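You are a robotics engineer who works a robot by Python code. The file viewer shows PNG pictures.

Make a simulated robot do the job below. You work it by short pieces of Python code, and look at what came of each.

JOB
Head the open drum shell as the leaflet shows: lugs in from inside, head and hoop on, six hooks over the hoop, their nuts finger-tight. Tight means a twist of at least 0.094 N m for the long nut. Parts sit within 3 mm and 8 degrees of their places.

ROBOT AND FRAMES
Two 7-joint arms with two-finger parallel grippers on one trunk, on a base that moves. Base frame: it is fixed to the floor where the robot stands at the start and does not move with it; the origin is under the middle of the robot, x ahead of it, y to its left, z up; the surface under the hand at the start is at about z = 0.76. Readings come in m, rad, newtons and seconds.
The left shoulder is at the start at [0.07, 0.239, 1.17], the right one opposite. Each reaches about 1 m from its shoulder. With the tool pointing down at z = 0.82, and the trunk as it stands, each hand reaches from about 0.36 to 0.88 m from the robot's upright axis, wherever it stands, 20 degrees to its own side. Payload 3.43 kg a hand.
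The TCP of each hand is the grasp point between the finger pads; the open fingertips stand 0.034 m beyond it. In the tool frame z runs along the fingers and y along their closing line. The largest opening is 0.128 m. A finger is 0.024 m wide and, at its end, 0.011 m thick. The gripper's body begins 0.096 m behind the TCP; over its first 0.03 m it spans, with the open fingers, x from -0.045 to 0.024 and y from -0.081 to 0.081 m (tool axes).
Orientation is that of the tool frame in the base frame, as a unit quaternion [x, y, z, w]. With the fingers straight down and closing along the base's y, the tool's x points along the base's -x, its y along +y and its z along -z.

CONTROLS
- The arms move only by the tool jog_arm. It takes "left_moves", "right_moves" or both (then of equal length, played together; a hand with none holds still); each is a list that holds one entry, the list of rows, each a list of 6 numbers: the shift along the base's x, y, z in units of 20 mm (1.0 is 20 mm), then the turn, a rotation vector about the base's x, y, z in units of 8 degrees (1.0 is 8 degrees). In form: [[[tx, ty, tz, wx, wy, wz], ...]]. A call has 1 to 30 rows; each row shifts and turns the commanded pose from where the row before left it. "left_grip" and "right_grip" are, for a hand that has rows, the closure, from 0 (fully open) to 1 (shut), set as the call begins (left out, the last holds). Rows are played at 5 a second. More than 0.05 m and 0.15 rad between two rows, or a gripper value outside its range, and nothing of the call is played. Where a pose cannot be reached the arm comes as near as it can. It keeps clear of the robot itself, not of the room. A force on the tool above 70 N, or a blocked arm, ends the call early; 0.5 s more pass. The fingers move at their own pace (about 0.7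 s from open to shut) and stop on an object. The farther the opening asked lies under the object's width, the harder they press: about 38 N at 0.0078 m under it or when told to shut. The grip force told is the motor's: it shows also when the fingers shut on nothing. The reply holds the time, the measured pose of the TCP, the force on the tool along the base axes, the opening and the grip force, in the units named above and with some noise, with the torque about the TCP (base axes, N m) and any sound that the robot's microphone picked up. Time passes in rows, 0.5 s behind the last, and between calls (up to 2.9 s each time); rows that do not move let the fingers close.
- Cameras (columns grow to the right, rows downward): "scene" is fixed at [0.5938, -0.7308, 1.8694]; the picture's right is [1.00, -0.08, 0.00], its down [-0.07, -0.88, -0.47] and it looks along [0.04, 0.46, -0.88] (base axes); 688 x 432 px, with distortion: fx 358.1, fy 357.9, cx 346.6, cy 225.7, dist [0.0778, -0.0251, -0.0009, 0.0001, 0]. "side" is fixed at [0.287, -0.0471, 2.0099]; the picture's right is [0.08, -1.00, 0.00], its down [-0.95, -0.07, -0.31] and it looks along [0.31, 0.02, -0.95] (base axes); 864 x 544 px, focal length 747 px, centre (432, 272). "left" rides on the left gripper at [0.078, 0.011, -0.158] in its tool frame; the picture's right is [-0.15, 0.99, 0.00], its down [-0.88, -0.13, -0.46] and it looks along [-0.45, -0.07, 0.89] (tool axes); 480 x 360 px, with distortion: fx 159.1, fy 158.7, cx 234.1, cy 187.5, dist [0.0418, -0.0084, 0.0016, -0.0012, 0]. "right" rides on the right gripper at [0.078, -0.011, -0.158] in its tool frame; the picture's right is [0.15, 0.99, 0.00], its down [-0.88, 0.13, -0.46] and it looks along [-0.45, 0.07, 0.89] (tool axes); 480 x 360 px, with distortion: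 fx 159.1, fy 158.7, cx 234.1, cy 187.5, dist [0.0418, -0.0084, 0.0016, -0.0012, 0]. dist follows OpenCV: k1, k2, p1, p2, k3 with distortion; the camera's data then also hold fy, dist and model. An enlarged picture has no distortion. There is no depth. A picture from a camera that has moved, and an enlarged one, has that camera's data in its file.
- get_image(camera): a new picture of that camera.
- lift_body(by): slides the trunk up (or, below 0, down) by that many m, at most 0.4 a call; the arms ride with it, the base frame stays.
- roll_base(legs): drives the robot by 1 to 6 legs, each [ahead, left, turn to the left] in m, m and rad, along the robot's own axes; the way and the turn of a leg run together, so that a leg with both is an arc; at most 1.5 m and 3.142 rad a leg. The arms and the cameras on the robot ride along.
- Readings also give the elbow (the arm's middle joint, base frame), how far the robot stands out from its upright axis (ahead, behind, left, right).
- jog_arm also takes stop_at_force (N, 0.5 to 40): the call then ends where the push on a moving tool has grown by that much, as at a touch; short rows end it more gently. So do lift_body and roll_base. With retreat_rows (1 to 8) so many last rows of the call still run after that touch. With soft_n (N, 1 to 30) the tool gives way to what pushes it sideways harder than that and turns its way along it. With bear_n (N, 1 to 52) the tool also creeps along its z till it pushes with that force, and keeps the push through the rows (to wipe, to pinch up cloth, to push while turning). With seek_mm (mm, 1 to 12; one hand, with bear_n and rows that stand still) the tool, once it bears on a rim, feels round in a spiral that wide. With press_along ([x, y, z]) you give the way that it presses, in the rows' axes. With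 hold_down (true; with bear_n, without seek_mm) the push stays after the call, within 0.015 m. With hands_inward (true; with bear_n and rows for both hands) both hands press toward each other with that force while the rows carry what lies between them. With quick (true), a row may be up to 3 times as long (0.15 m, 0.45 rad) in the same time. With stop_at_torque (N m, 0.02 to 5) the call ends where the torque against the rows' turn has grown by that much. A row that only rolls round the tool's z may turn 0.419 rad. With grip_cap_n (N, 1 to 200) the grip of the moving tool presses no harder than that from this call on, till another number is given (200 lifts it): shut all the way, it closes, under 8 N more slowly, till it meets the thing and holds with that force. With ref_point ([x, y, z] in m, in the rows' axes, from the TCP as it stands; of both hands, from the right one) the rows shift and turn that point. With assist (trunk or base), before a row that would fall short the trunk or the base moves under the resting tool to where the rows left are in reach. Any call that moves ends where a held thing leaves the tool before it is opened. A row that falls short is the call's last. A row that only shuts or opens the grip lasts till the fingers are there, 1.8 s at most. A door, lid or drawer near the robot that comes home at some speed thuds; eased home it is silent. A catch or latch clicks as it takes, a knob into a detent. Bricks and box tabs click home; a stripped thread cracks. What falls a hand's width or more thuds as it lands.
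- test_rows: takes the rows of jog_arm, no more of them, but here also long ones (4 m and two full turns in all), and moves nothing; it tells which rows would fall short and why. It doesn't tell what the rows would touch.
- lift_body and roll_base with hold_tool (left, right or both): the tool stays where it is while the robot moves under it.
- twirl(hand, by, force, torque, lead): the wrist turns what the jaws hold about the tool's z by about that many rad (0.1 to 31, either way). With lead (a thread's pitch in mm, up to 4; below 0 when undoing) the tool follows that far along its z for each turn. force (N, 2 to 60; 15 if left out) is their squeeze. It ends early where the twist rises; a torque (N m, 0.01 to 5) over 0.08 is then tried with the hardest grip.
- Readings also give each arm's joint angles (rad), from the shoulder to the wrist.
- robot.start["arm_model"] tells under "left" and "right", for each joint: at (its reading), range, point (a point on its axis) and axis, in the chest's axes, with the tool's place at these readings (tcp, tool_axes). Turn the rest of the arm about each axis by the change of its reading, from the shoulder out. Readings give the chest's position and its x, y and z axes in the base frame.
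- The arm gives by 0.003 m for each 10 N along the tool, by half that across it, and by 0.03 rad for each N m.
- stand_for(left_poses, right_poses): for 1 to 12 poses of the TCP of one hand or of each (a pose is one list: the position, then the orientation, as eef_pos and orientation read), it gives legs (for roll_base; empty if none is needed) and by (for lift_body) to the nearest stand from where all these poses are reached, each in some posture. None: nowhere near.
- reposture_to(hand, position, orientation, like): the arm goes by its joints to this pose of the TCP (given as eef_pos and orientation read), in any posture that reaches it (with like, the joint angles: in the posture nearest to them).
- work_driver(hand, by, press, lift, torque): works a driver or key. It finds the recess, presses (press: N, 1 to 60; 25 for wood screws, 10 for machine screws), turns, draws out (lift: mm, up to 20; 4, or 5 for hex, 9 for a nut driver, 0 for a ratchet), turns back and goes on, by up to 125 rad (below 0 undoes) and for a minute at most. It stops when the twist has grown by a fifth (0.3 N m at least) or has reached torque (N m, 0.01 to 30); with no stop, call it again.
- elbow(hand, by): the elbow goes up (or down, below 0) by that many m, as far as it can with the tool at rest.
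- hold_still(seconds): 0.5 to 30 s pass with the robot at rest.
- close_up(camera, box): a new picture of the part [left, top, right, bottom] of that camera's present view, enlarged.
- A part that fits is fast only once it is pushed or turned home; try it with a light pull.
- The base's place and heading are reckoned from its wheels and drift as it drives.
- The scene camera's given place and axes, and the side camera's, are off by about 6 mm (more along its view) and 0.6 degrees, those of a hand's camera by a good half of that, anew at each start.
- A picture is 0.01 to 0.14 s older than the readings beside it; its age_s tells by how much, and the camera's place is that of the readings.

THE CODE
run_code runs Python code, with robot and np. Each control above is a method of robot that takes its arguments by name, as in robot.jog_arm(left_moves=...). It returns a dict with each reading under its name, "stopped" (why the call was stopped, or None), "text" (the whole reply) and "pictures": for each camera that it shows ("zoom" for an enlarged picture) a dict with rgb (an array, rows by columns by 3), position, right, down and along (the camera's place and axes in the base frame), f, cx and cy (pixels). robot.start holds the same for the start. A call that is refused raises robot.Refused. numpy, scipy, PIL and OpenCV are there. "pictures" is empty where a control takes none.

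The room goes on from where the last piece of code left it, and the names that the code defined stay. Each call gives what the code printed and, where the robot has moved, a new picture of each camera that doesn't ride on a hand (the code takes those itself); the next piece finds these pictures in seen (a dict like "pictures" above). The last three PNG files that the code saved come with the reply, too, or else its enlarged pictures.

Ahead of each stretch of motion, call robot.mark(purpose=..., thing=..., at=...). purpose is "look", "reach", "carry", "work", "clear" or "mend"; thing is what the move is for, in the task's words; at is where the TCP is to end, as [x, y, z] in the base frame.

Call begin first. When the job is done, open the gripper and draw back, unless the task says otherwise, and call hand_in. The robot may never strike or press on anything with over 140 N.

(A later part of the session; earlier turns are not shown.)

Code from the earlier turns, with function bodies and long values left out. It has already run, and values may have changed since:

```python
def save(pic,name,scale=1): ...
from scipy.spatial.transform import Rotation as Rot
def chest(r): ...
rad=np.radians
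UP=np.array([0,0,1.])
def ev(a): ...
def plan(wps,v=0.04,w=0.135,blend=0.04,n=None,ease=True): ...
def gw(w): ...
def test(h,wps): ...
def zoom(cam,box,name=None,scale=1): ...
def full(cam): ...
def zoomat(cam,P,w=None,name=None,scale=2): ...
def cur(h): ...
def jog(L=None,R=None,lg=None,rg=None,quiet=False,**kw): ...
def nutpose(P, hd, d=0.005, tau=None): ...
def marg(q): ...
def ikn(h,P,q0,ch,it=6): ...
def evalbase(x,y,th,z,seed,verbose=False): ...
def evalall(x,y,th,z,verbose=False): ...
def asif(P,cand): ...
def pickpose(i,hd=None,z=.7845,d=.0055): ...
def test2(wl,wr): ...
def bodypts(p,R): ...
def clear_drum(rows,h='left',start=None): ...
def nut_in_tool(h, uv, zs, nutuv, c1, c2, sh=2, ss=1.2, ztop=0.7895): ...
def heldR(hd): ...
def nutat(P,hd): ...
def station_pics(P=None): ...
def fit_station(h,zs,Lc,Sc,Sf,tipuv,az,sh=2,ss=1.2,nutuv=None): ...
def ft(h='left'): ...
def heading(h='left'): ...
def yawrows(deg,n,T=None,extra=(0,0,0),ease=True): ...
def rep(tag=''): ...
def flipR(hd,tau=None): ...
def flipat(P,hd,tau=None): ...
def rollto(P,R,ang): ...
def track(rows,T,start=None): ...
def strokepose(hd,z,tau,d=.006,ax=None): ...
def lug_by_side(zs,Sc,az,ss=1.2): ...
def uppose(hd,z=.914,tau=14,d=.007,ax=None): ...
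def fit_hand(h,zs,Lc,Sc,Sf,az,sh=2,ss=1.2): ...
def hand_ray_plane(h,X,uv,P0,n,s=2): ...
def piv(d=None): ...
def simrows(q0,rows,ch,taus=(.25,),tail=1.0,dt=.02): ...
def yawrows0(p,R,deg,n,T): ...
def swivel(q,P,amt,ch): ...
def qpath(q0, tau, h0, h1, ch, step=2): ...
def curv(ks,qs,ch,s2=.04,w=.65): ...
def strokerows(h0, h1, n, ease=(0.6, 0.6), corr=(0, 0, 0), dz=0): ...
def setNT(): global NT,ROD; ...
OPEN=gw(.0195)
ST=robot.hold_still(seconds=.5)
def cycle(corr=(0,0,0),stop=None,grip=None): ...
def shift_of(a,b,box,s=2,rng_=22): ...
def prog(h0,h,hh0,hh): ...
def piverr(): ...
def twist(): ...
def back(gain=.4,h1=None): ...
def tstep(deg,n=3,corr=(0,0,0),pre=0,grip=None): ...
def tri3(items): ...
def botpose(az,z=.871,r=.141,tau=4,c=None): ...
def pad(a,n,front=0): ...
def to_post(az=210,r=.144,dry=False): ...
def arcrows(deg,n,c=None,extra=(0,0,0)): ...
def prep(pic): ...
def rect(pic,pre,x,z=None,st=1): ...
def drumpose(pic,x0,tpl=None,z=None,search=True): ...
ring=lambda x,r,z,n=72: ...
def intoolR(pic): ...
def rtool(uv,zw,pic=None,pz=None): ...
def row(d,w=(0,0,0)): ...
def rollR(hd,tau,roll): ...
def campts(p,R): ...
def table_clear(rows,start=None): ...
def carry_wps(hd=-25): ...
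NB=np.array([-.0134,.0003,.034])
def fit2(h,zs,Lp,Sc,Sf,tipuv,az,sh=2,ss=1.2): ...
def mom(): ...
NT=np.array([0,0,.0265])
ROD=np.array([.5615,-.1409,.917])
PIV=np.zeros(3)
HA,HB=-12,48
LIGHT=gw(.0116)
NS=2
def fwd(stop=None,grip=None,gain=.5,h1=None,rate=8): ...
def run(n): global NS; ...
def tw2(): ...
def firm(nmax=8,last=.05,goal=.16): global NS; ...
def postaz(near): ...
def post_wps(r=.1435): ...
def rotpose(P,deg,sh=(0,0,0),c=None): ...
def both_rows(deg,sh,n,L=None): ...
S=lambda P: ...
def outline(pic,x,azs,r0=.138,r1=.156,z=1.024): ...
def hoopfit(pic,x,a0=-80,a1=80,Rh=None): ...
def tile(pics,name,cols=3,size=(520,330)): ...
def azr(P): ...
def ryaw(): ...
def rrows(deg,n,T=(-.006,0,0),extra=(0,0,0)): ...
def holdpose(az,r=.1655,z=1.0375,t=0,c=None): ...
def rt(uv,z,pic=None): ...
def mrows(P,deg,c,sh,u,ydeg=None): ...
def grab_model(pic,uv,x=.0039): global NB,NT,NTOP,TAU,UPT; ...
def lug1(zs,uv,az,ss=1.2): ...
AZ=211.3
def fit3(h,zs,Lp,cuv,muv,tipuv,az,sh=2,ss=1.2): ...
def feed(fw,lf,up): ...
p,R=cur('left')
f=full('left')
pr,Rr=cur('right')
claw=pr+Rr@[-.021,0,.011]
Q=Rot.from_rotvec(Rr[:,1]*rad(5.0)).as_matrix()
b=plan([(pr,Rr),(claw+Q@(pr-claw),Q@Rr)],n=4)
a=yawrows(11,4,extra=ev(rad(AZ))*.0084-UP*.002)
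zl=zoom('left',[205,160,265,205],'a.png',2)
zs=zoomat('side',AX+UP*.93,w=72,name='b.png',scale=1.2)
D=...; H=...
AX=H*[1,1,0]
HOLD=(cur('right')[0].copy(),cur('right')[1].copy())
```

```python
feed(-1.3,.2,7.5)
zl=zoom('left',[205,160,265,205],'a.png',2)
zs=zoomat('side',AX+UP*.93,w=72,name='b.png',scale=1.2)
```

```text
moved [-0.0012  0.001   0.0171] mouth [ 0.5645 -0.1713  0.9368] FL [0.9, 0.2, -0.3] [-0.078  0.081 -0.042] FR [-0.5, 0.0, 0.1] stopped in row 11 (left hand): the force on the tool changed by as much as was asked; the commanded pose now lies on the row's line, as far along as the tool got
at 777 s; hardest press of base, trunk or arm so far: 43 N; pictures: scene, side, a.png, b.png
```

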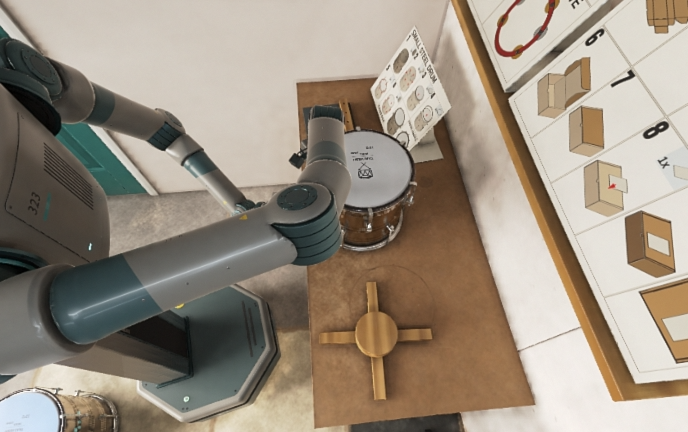

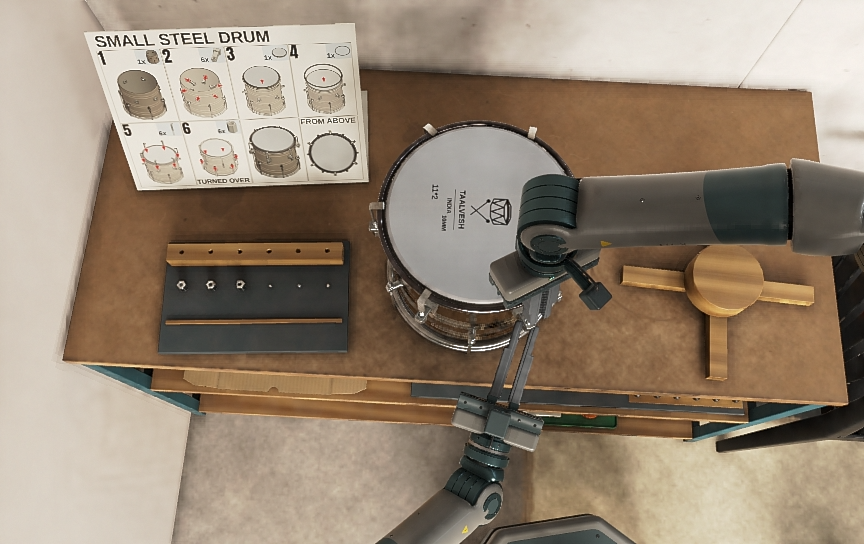

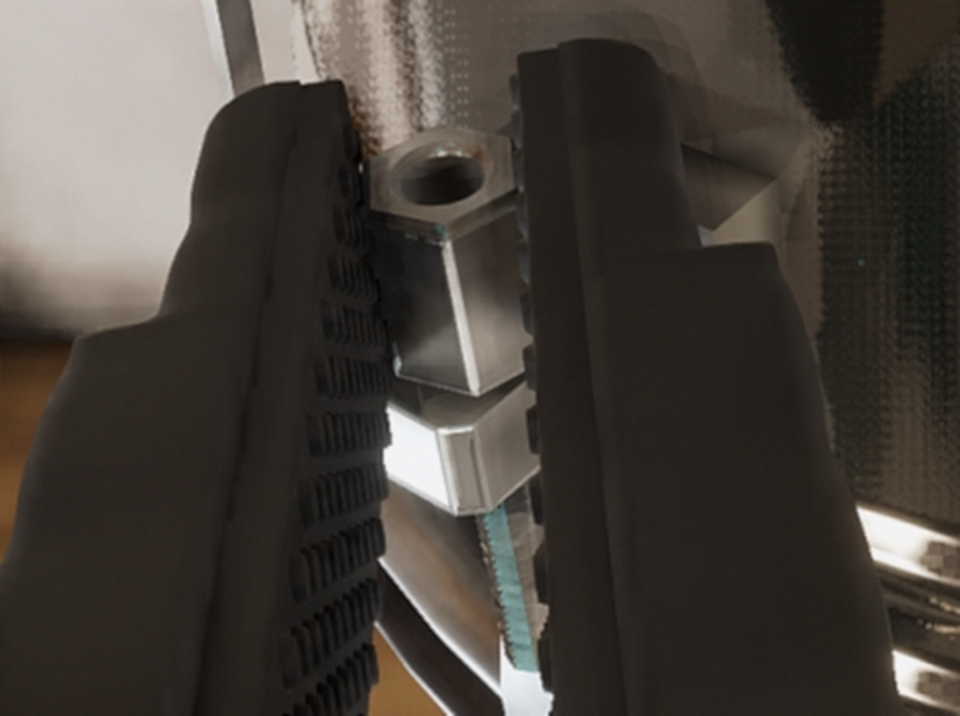

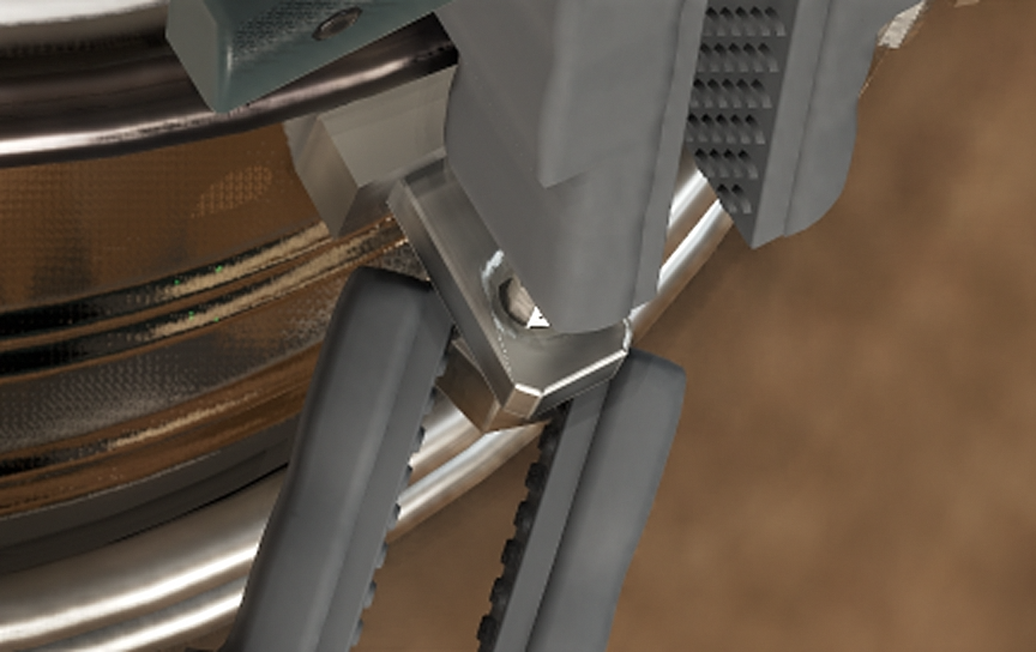

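```python
def start_thread(h1=55,extra=(0,0,0)):
    p0,R0=cur('left'); m0=p0+R0@NB
    rows=yawrows(h1-heading(),13,extra=extra)
    robot.mark(purpose='work',thing='nut',at=(p0+rows[:,:3].sum(0)*.02).tolist())
    jog(L=rows,bear_n=3,press_along=[0,0,1],quiet=True)
    p,R=cur('left'); F=np.array(ST['left_ft_force']); print('hd %.1f'%heading(),'mouth',(p+R@NB).round(4),(p+R@NB-m0).round(4),'FL',F,mom(),'FR',ST['right_ft_force'],ST['stopped'])
    d=np.r_[np.clip(F[:2]/2500,-.0015,.0015),-.0046]
    jog(L=[row(d*.5),row(d*.5),np.zeros(6),np.zeros(6)],quiet=True)
    p2,R=cur('left'); print('pull',(p2-p).round(4),ST['left_mean force'],mom(),ST['right_mean force'])
print(test('left',[flipat(AX+UP*.935,rad(h)) for h in(20,55)]),table_clear([np.zeros(6)],flipat(AX+UP*.93,rad(55))))
jog(R=[row([0,0,-.0012])],quiet=True); print(ST['right_ft_force'],ST['left_ft_force'])
start_thread(55)
zl=zoom('left',[205,160,265,205],'a.png',2)
zs=zoomat('side',AX+UP*.93,w=72,name='b.png',scale=1.2)
```

```text
every row is in reach [0.024]
[-0.8, 0.6, 1.4] [0.3, 0.6, -1.4]
hd 51.3 mouth [ 0.5655 -0.1711  0.9381] [0.0004 0.0015 0.0005] FL [ 2.   0.6 -0.6] [ 0.057 -0.026  0.006] FR [-0.5, 0.9, -0.9] stopped in row 13 (right hand): the arm was blocked; the commanded pose is now the measured one
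Traceback (most recent call last):
  File "code257", line 12, in <module>
    start_thread(55)
    ~~~~~~~~~~~~^^^^
  File "code257", line 9, in start_thread
    p2,R=cur('left'); print('pull',(p2-p).round(4),ST['left_mean force'],mom(),ST['right_mean force'])
                                                   ~~^^^^^^^^^^^^^^^^^^^
KeyError: 'left_mean force'
at 782 s; hardest press of base, trunk or arm so far: 43 N; pictures: scene, side
```

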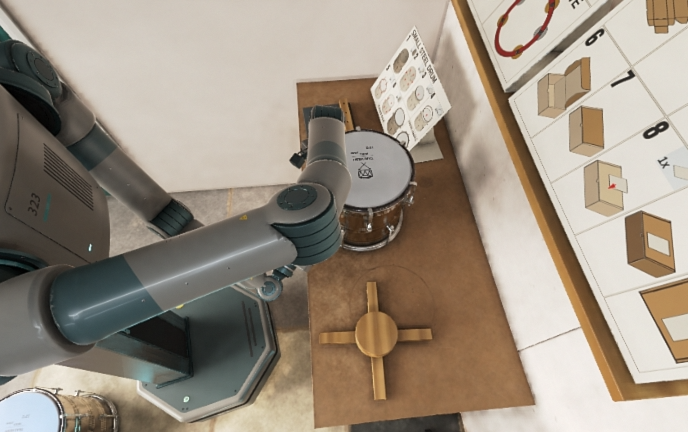

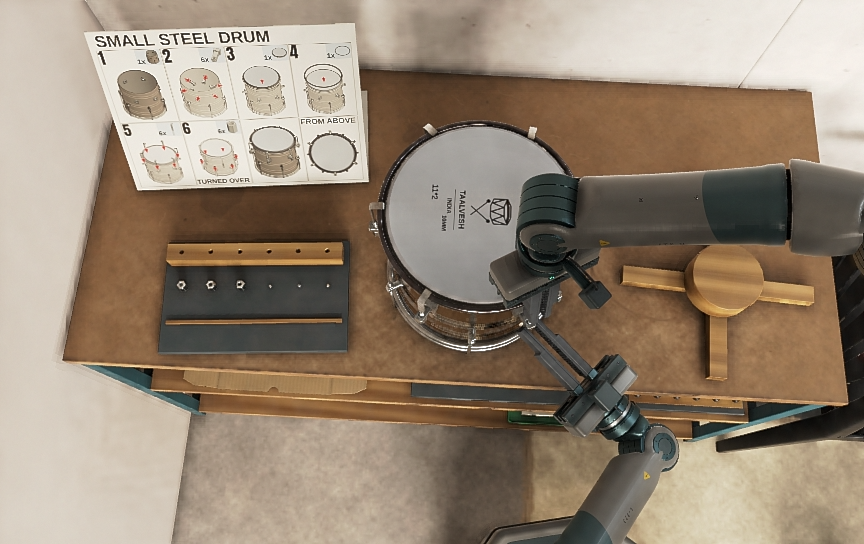

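```python
print(ST['text']); print(heading(),mom())
zl=zoom('left',[205,160,265,205],'a.png',2)
zs=zoomat('side',AX+UP*.93,w=72,name='b.png',scale=1.2)
zq=zoom('scene',[100,170,330,330],'c.png',1.8)
```

```text
clock: 781.8
left_eef_pos: [0.5467, -0.1973, 0.9158]
left_orientation: [-0.26, 0.546, 0.348, 0.716]
left_ft_force: [0.0, -0.2, 0.2]
left_ft_torque: [0.06, 0.0, -0.03]
left_gripper_width: 0.0125
left_gripper_force: 21.1
left_joint angles: [0.164, -0.145, -0.829, 1.077, -1.826, -1.581, 1.85]
left_elbow: [0.1388, -0.1968, 0.977]
right_eef_pos: [0.5649, -0.175, 1.0401]
right_orientation: [-0.27, 0.959, -0.02, -0.079]
right_ft_force: [0.1, 0.6, -0.3]
right_ft_torque: [0.01, 0.0, 0.0]
right_gripper_width: 0.009
right_gripper_force: 37.5
right_joint angles: [1.616, -0.014, -1.969, 1.332, -1.285, 1.286, -2.203]
right_elbow: [0.549, -0.4712, 1.3953]
left joints allow a turn about the tool's z of: [0.0, -1.047]
the left upper arm leant on something, up to 14 N
trunk travel left (down, up): [-0.869, 0.071]
robot x, y, heading: [0.0199, -0.3835, 0.224]
stands out: [0.67, 0.299, 0.307, 0.307]
chest position: [0.025, -0.3818, 1.3881]
chest axes: [[0.9748, 0.223, -0.0038], [-0.223, 0.9748, 0.0], [0.0038, 0.0008, 1.0]]
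hardest press of base, trunk or arm so far: 43 N
stops so far: 3
stopped in row 1 (left hand): the arm was blocked (upper arm on the robot's body); the commanded pose is now the measured one
51.401839258628144 [ 0.051  0.004 -0.026]
at 782 s; hardest press of base, trunk or arm so far: 43 N; pictures: a.png, b.png, c.png
```

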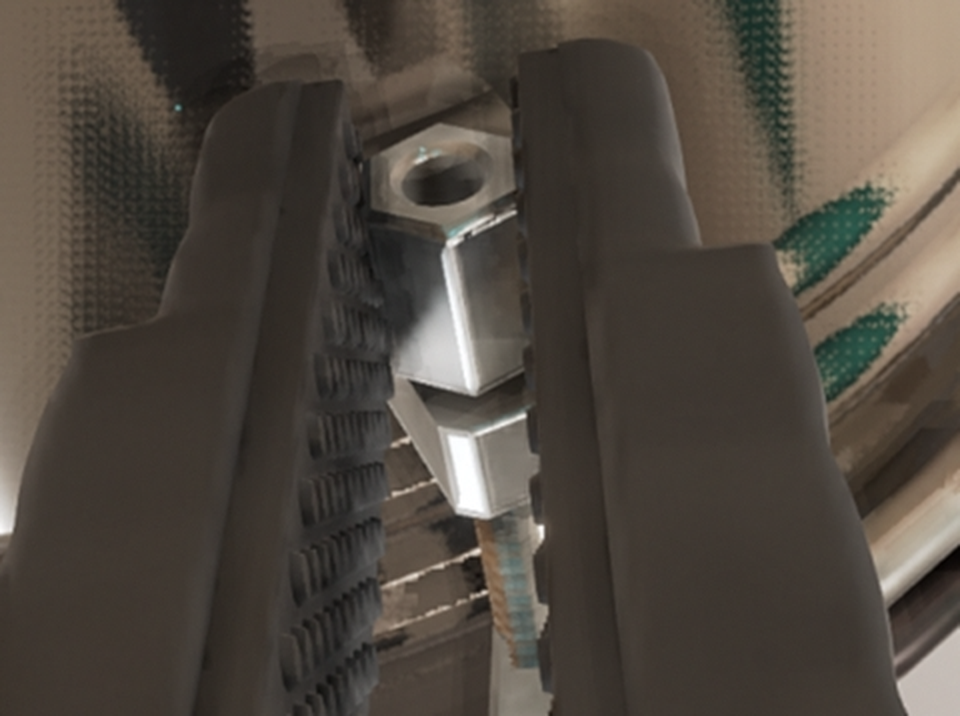

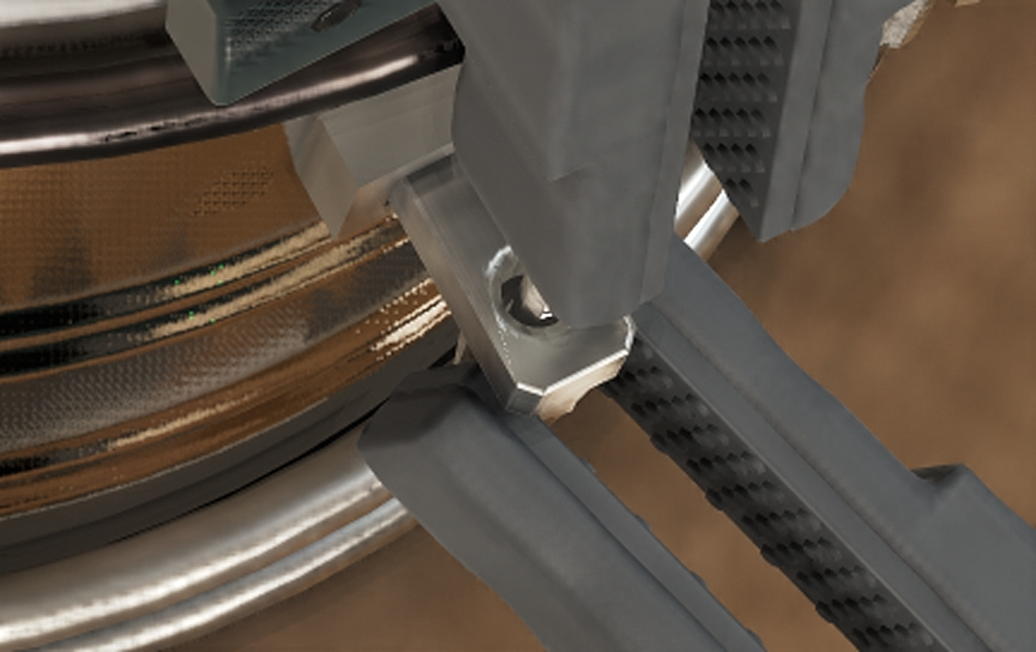

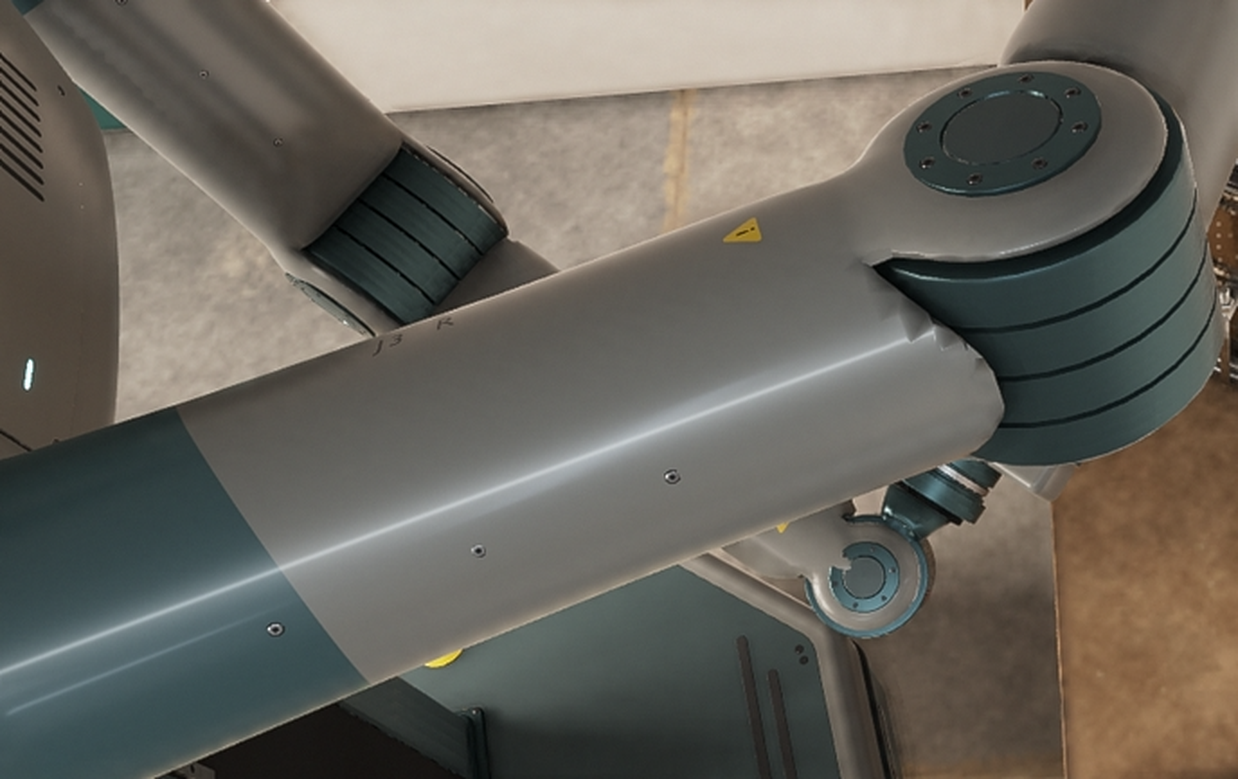

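```python
robot.mark(purpose='mend',thing='nut',at=cur('left')[0].tolist())
p0=cur('left')[0]
ST=robot.elbow(hand='left',by=.035); CH=chest(ST)
print(cur('left')[0]-p0,ST['left_joint angles'],ST['left_elbow'],ST['left_ft_force'],ST['stopped'],[l for l in ST['text'].split('\n') if 'leant' in l or 'allow' in l or 'elbow' in l])
zl=zoom('left',[205,160,265,205],'a.png',2)
```

```text
[-0.0001  0.0001  0.    ] [0.475, -0.007, -1.489, 1.08, -1.187, -2.005, 1.876] [0.2342, -0.1269, 1.0115] [0.6, 0.0, 0.1] None ['left_elbow: [0.2342, -0.1269, 1.0115]', 'right_elbow: [0.549, -0.4712, 1.3953]', 'the left upper arm leant on something, up to 13 N']
at 783 s; hardest press of base, trunk or arm so far: 43 N; pictures: scene, side, a.png
```

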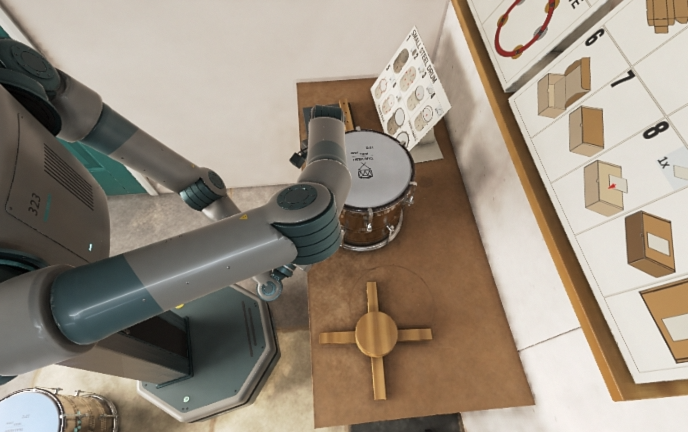

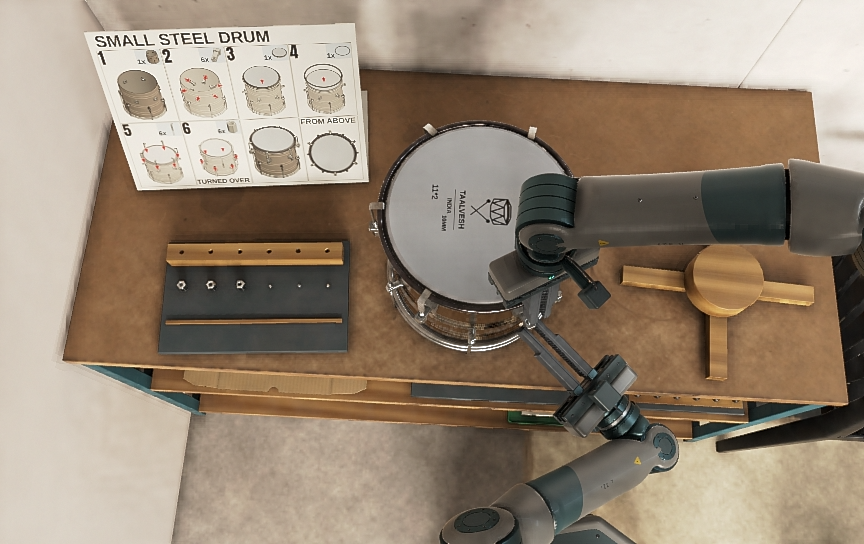

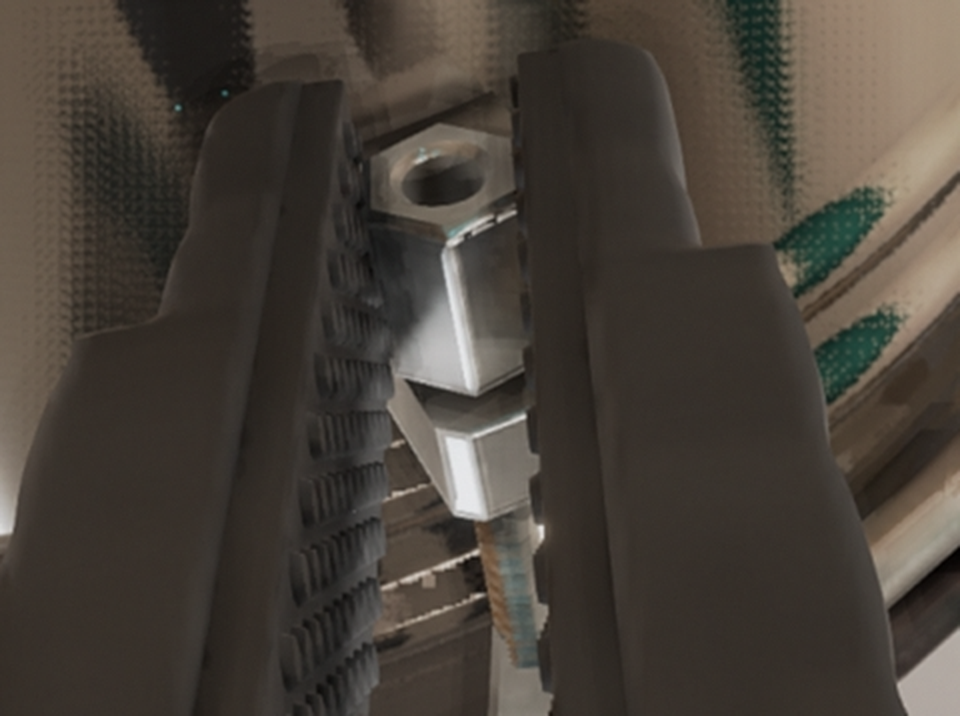

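```python
robot.mark(purpose='work',thing='nut',at=cur('left')[0].tolist())
p=cur('left')[0]; d=np.array([0,0,-.004])
jog(L=[row(d*.5),row(d*.5),np.zeros(6),np.zeros(6)],quiet=True)
print('pull',(cur('left')[0]-p).round(4),ST.get('left_mean force'),mom(),ST.get('right_mean force'),ST['stopped'],[l for l in ST['text'].split('\n') if 'leant' in l or 'allow' in l or 'short' in l],ST['left_joint angles'])
zl=zoom('left',[205,160,265,205],'a.png',2)
```

```text
pull [-0.0004 -0.0002 -0.0014] [-0.32, -0.62, 7.36] [0.003 0.105 0.004] [-0.82, 0.15, -4.07] None ["left joints allow a turn about the tool's z of: [4.887, -1.047]"] [0.449, -0.016, -1.438, 1.059, -1.239, -1.974, 1.88]
at 784 s; hardest press of base, trunk or arm so far: 43 N; pictures: scene, side, a.png
```

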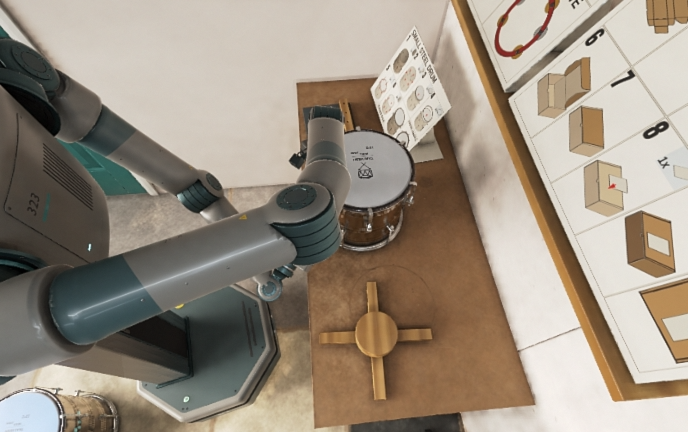

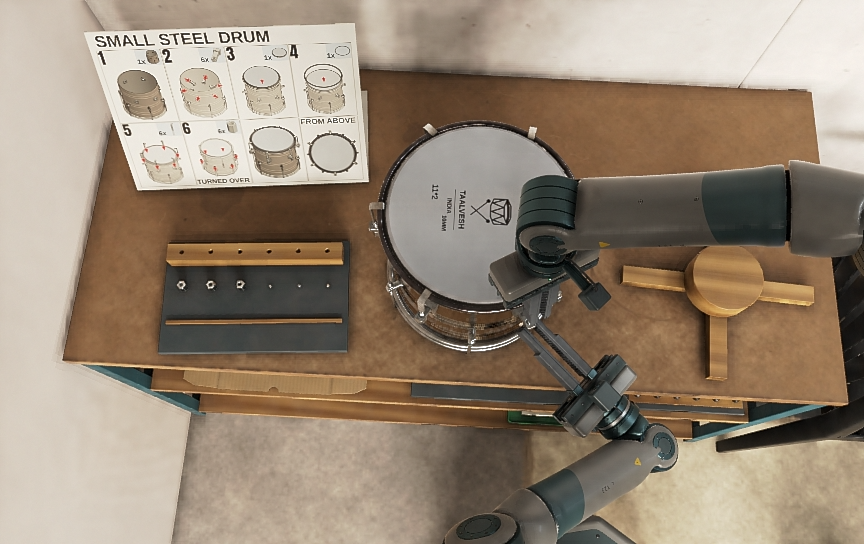

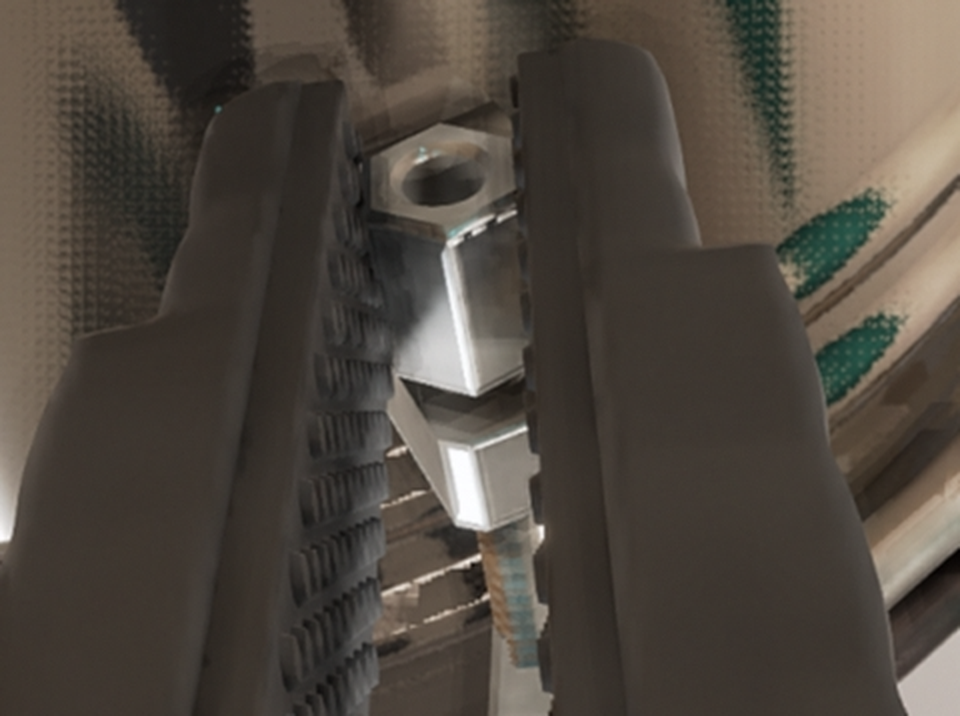

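```python
def first_back(rod,dzr=0):
    global NT,ROD,PIV,NS
    NT=np.array([0,0,.0265]); ROD=np.array(rod); PIV=np.zeros(3); NS=1
    e=piverr(); F=np.array(ST.get('left_mean force',ST['left_ft_force'])); e[2]-=F[2]/2200; print(e.round(4))
    robot.mark(purpose='work',thing='nut',at=cur('left')[0].tolist())
    a=strokerows(heading(),HA,9,corr=-e); b=np.zeros_like(a); b[1,2]=dzr/.02
    jog(a,b if dzr else None,lg=OPEN,quiet=True); rep('back')
HA,HB=-13,47
first_back([.5654,-.1712,.9183],-.0015); HOLD=(cur('right')[0].copy(),HOLD[1])
zl0=zoom('left',[205,160,265,205],'a.png',2)
fwd(); NS+=1; print(ST['left_joint angles'],ST['left_elbow'])
def run(n):
    global NS
    for i in range(n):
        back(gain=.5); s=fwd(); NS+=1
        if 'leant' in ST['text'] or s and not('left the tool' in ST['stopped'] and heading()>HB-3): break
        if ST['left_gripper_width']>.0138 or np.linalg.norm(ST['left_ft_force'])>6 or ST['right_ft_torque'][2]>.085: break
    print('strokes',NS,ST['left_joint angles'],ST['left_elbow'])
if not ST['stopped'] and 'leant' not in ST['text']: run(3)
zl=zoom('left',[205,160,265,205],'b.png',2)
zs=zoomat('side',AX+UP*.93,w=72,name='c.png',scale=1.2)
```

```text
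[-0.0035 -0.0035 -0.    ]
back hd -13.0 nut [-0.8  0.3  0.2] FL [-0.3 -0.3 -1.1] Tz 0.039 w 0.0193 | R [-0.2 -1.3  0.4] [-1.6, -0.7, 2.0] 0.0  []
fwd hd 46.7 nut [ 0.1 -0.6 -0.6] FL [-2.   0.4 -0.4] Tz -0.004 w 0.0126 | R [ 0.6 -0.8  0.2] [0.1, -0.2, 3.3] -0.01  []
[0.34, 0.014, -1.258, 1.127, -1.438, -1.791, 1.852] [0.1889, -0.1269, 0.9884]
back hd -13.5 nut [-1.8  1.6  1.2] FL [-5.8  0.   1.4] Tz 0.074 w 0.0194 | R [-0.7  1.5  0.1] [0.0, 0.3, 0.7] -0.01  []
fwd hd 47.0 nut [ 1.7 -0.3  0.7] FL [ 0.7  0.2 -0.4] Tz -0.000 w 0.0127 | R [ 0.2  0.5 -0.9] [0.9, -0.3, 1.7] 0.01  []
back hd -13.3 nut [ 2.2 -1.9 -0.6] FL [-0.2 -1.1 -0.5] Tz 0.028 w 0.0196 | R [ 0.5  1.  -0.4] [-0.9, 0.7, 0.6] -0.01  []
fwd hd 47.0 nut [-0.1 -1.1 -0.7] FL [ 1.6  0.6 -0.9] Tz -0.011 w 0.013 | R [ 0.4  0.8 -0.9] [-2.2, -0.7, 2.2] 0.01  []
back hd -13.3 nut [-2.6  1.5  0.3] FL [-1.6  0.1 -0.3] Tz 0.057 w 0.0201 | R [ 0.3  0.9 -1.3] [-1.2, -0.8, 0.4] -0.05  []
fwd hd 46.7 nut [ 0.4 -1.2  0.8] FL [ 1.3 -0.4  0. ] Tz -0.009 w 0.0128 | R [-0.   0.1  0. ] [-0.5, 0.4, 1.3] 0.0  []
strokes 5 [0.319, 0.009, -1.22, 1.134, -1.478, -1.765, 1.843] [0.1827, -0.1292, 0.9852]
at 805 s; hardest press of base, trunk or arm so far: 43 N; pictures: scene, side, a.png, b.png, c.png
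```

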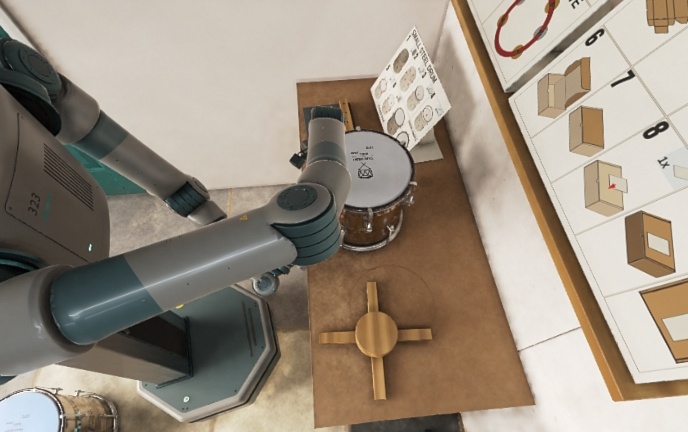

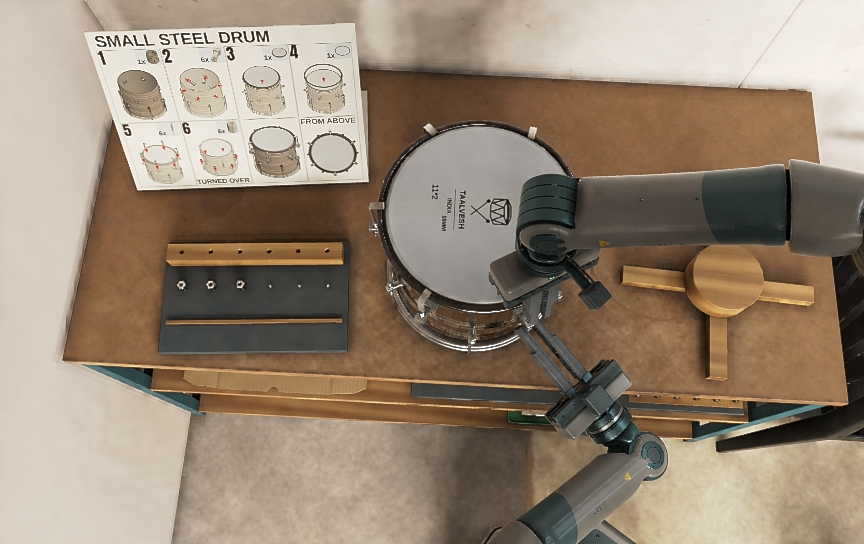

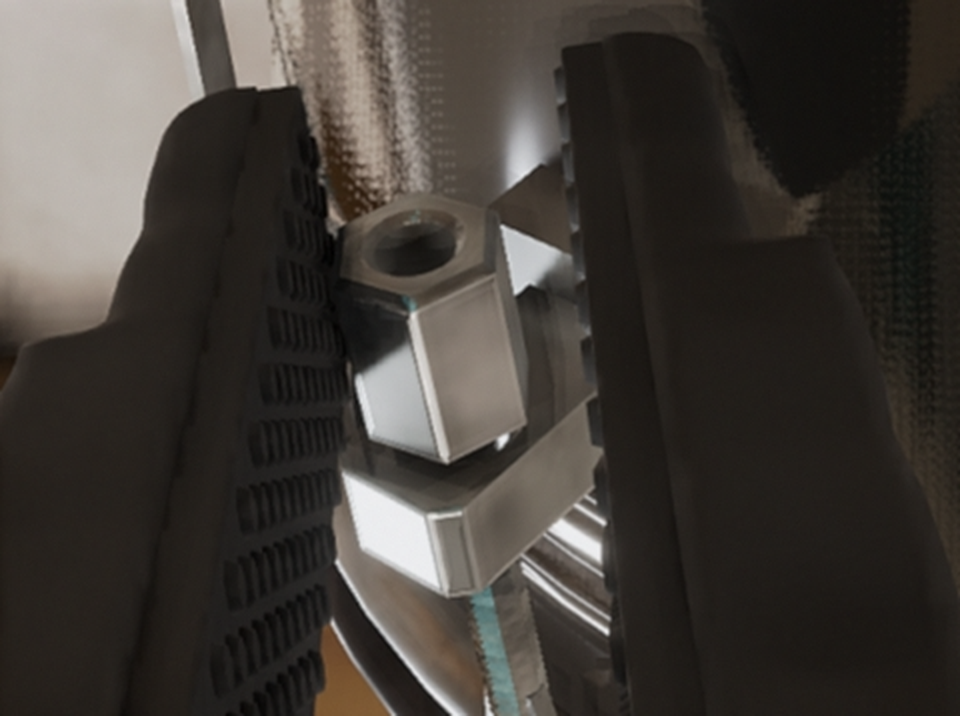

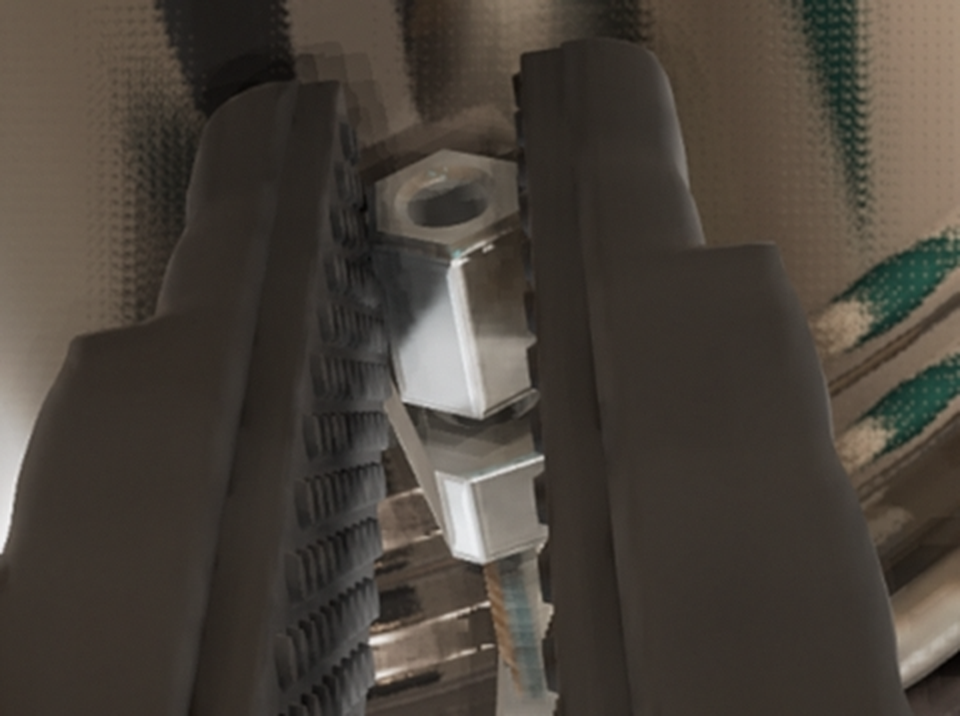

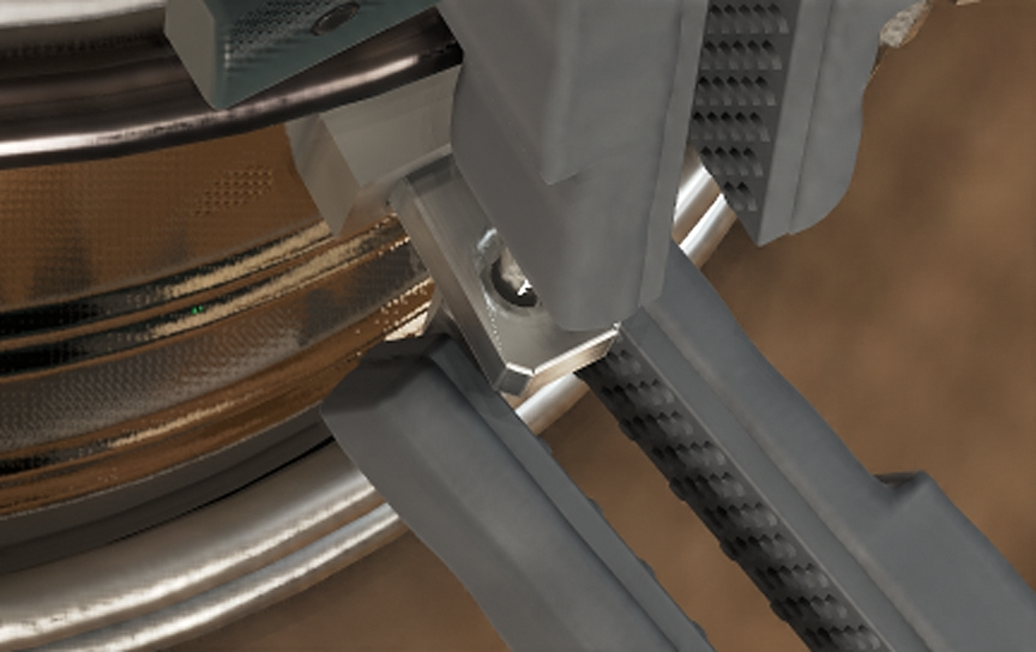

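```python
def back2(corr=(0,0,0),h1=None):
    h1=HA if h1 is None else h1; h0=heading(); h0=HB if abs(h0-HB)<.8 else h0; n=max(3,int(np.ceil((h0-h1)/8+.4)))
    jog(L=strokerows(h0,h1,n,corr=np.array(corr)),lg=OPEN,quiet=True); rep('back')
def fwd2(corr=(0,0,0),grip=None,stop=None,h1=None):
    h1=HB if h1 is None else h1; h0=heading(); h0=HA if abs(h0-HA)<.8 else h0; n=max(3,int(np.ceil((h1-h0)/8+.4)))
    rows=strokerows(h0,h1,n,corr=np.array(corr))
    if ST['left_gripper_width']>.017: rows=np.r_[np.zeros((1,6)),rows]
    jog(L=rows,lg=LIGHT if grip is None else grip,quiet=True,**({'stop_at_torque':stop} if stop else {})); rep('fwd')
    return bool(ST['stopped'])
back2(corr=ev(rad(AZ))*.001)
zl=zoom('left',[205,160,265,205],'a.png',2)
zs=zoomat('side',AX+UP*.93,w=72,name='b.png',scale=1.2); print(ST['left_joint angles'])
```

```text
back hd -13.6 nut [-1.7 -1.1 -1.1] FL [-3.8  0.2  1.4] Tz 0.048 w 0.0195 | R [-0.6  1.1 -1.3] [-0.6, 0.3, 0.5] 0.0  []
[0.501, 0.567, -1.616, 1.496, -1.695, -1.15, 2.407]
at 807 s; hardest press of base, trunk or arm so far: 43 N; pictures: scene, side, a.png, b.png
```

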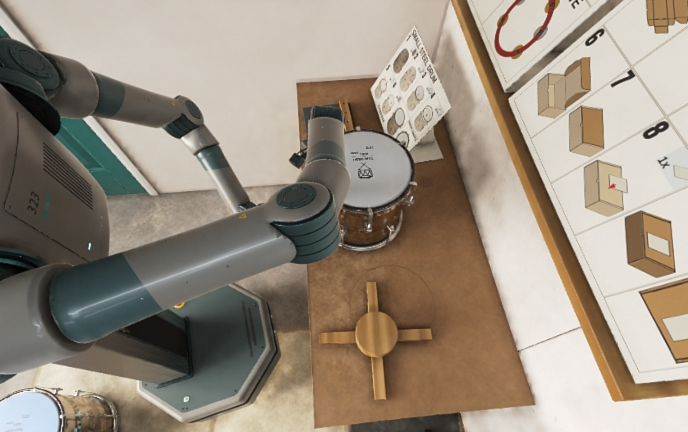

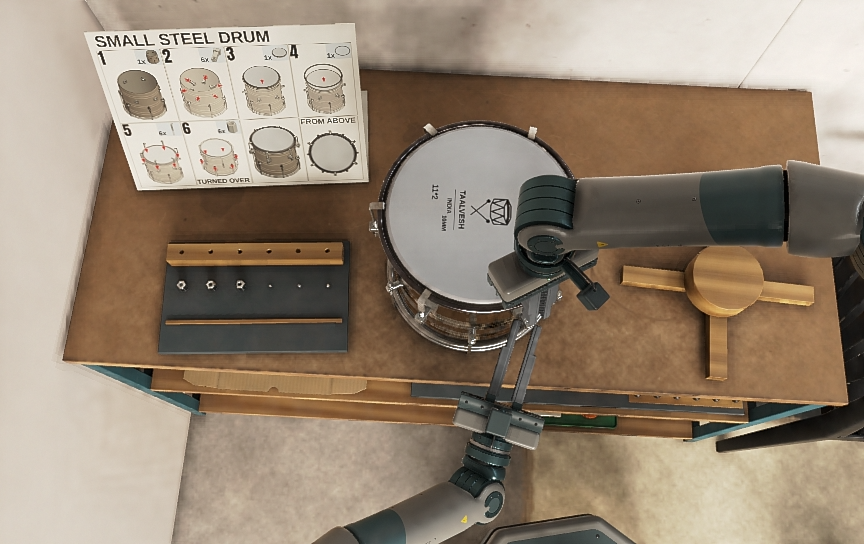

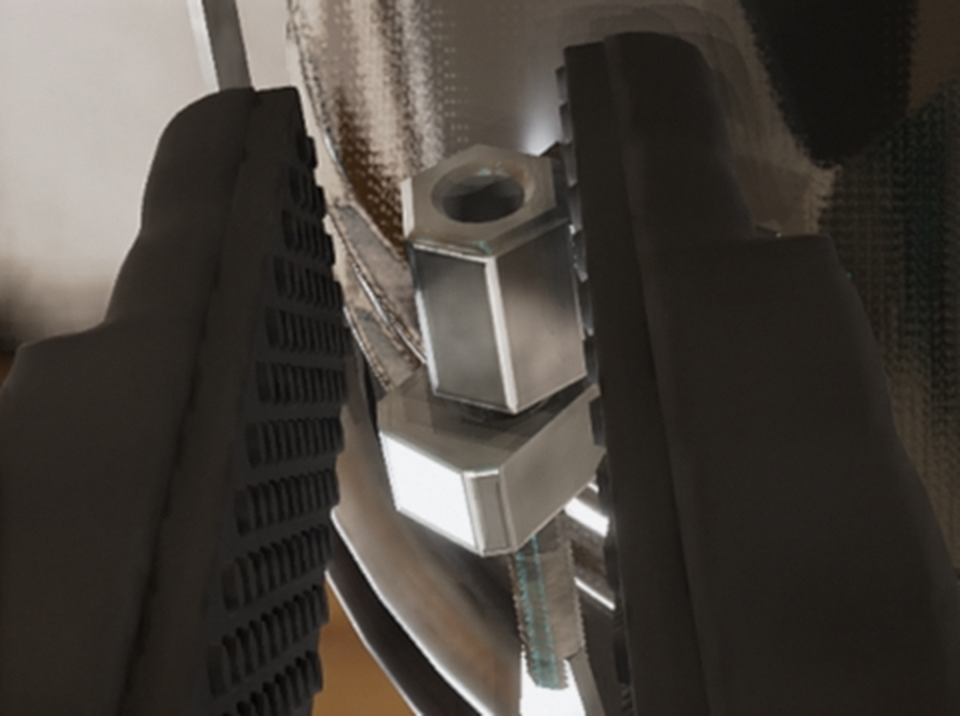

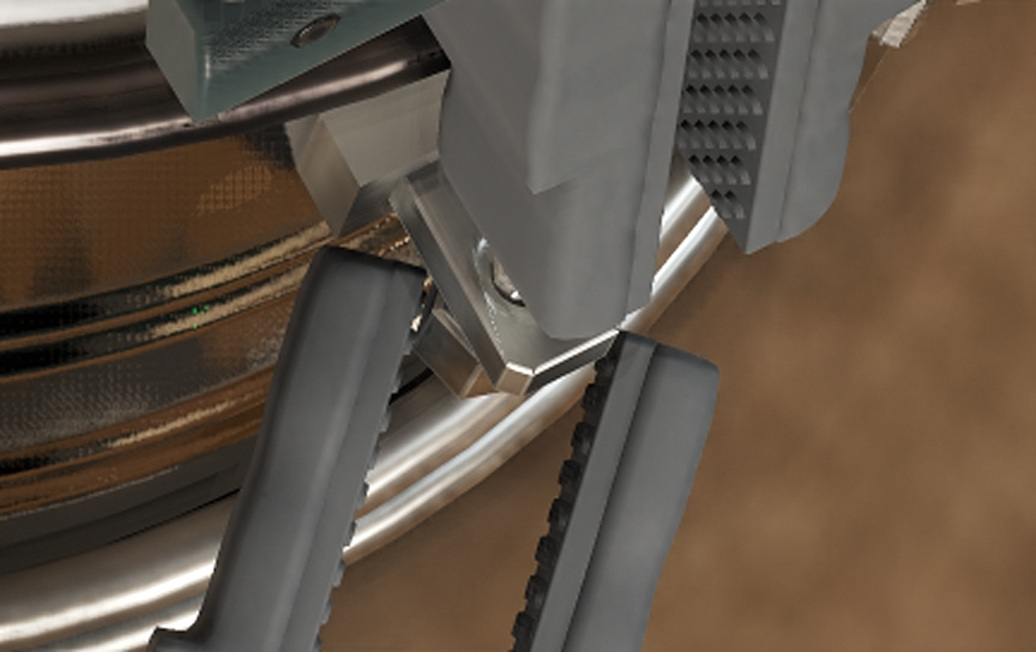

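```python
pr,Rr=cur('right'); claw=pr+Rr@[-.021,0,.011]; Q=Rot.from_rotvec(Rr[:,1]*rad(3.3)).as_matrix()
b=plan([(pr,Rr),(claw+Q@(pr-claw),Q@Rr)],n=3)
a_=ev(rad(heading())); NT=np.array([0,0,.029]); HA,HB=-11,49; OPEN=gw(.0185)
a=yawrows(HA-heading(),3,extra=-a_*.003-np.cross(UP,a_)*.001)
robot.mark(purpose='mend',thing='lug',at=(pr+b[:,:3].sum(0)*.02).tolist())
jog(np.r_[a,np.zeros((1,6))],np.r_[b,np.zeros((1,6))],quiet=True); rep('')
HOLD=(cur('right')[0].copy(),cur('right')[1].copy())
zl=zoom('left',[205,160,265,205],'a.png',2)
zs=zoomat('side',AX+UP*.93,w=72,name='b.png',scale=1.2)
zr=zoom('right',[210,160,270,205],'c.png',2)
```

```text
hd -10.7 nut [-0.9 -2.1  1.1] FL [ 0.  -0.4 -0.9] Tz -0.009 w 0.0199 | R [0.2 1.8 0.8] [-0.1, -0.1, 0.1] -0.05  []
at 809 s; hardest press of base, trunk or arm so far: 43 N; pictures: scene, side, a.png, b.png, c.png
```

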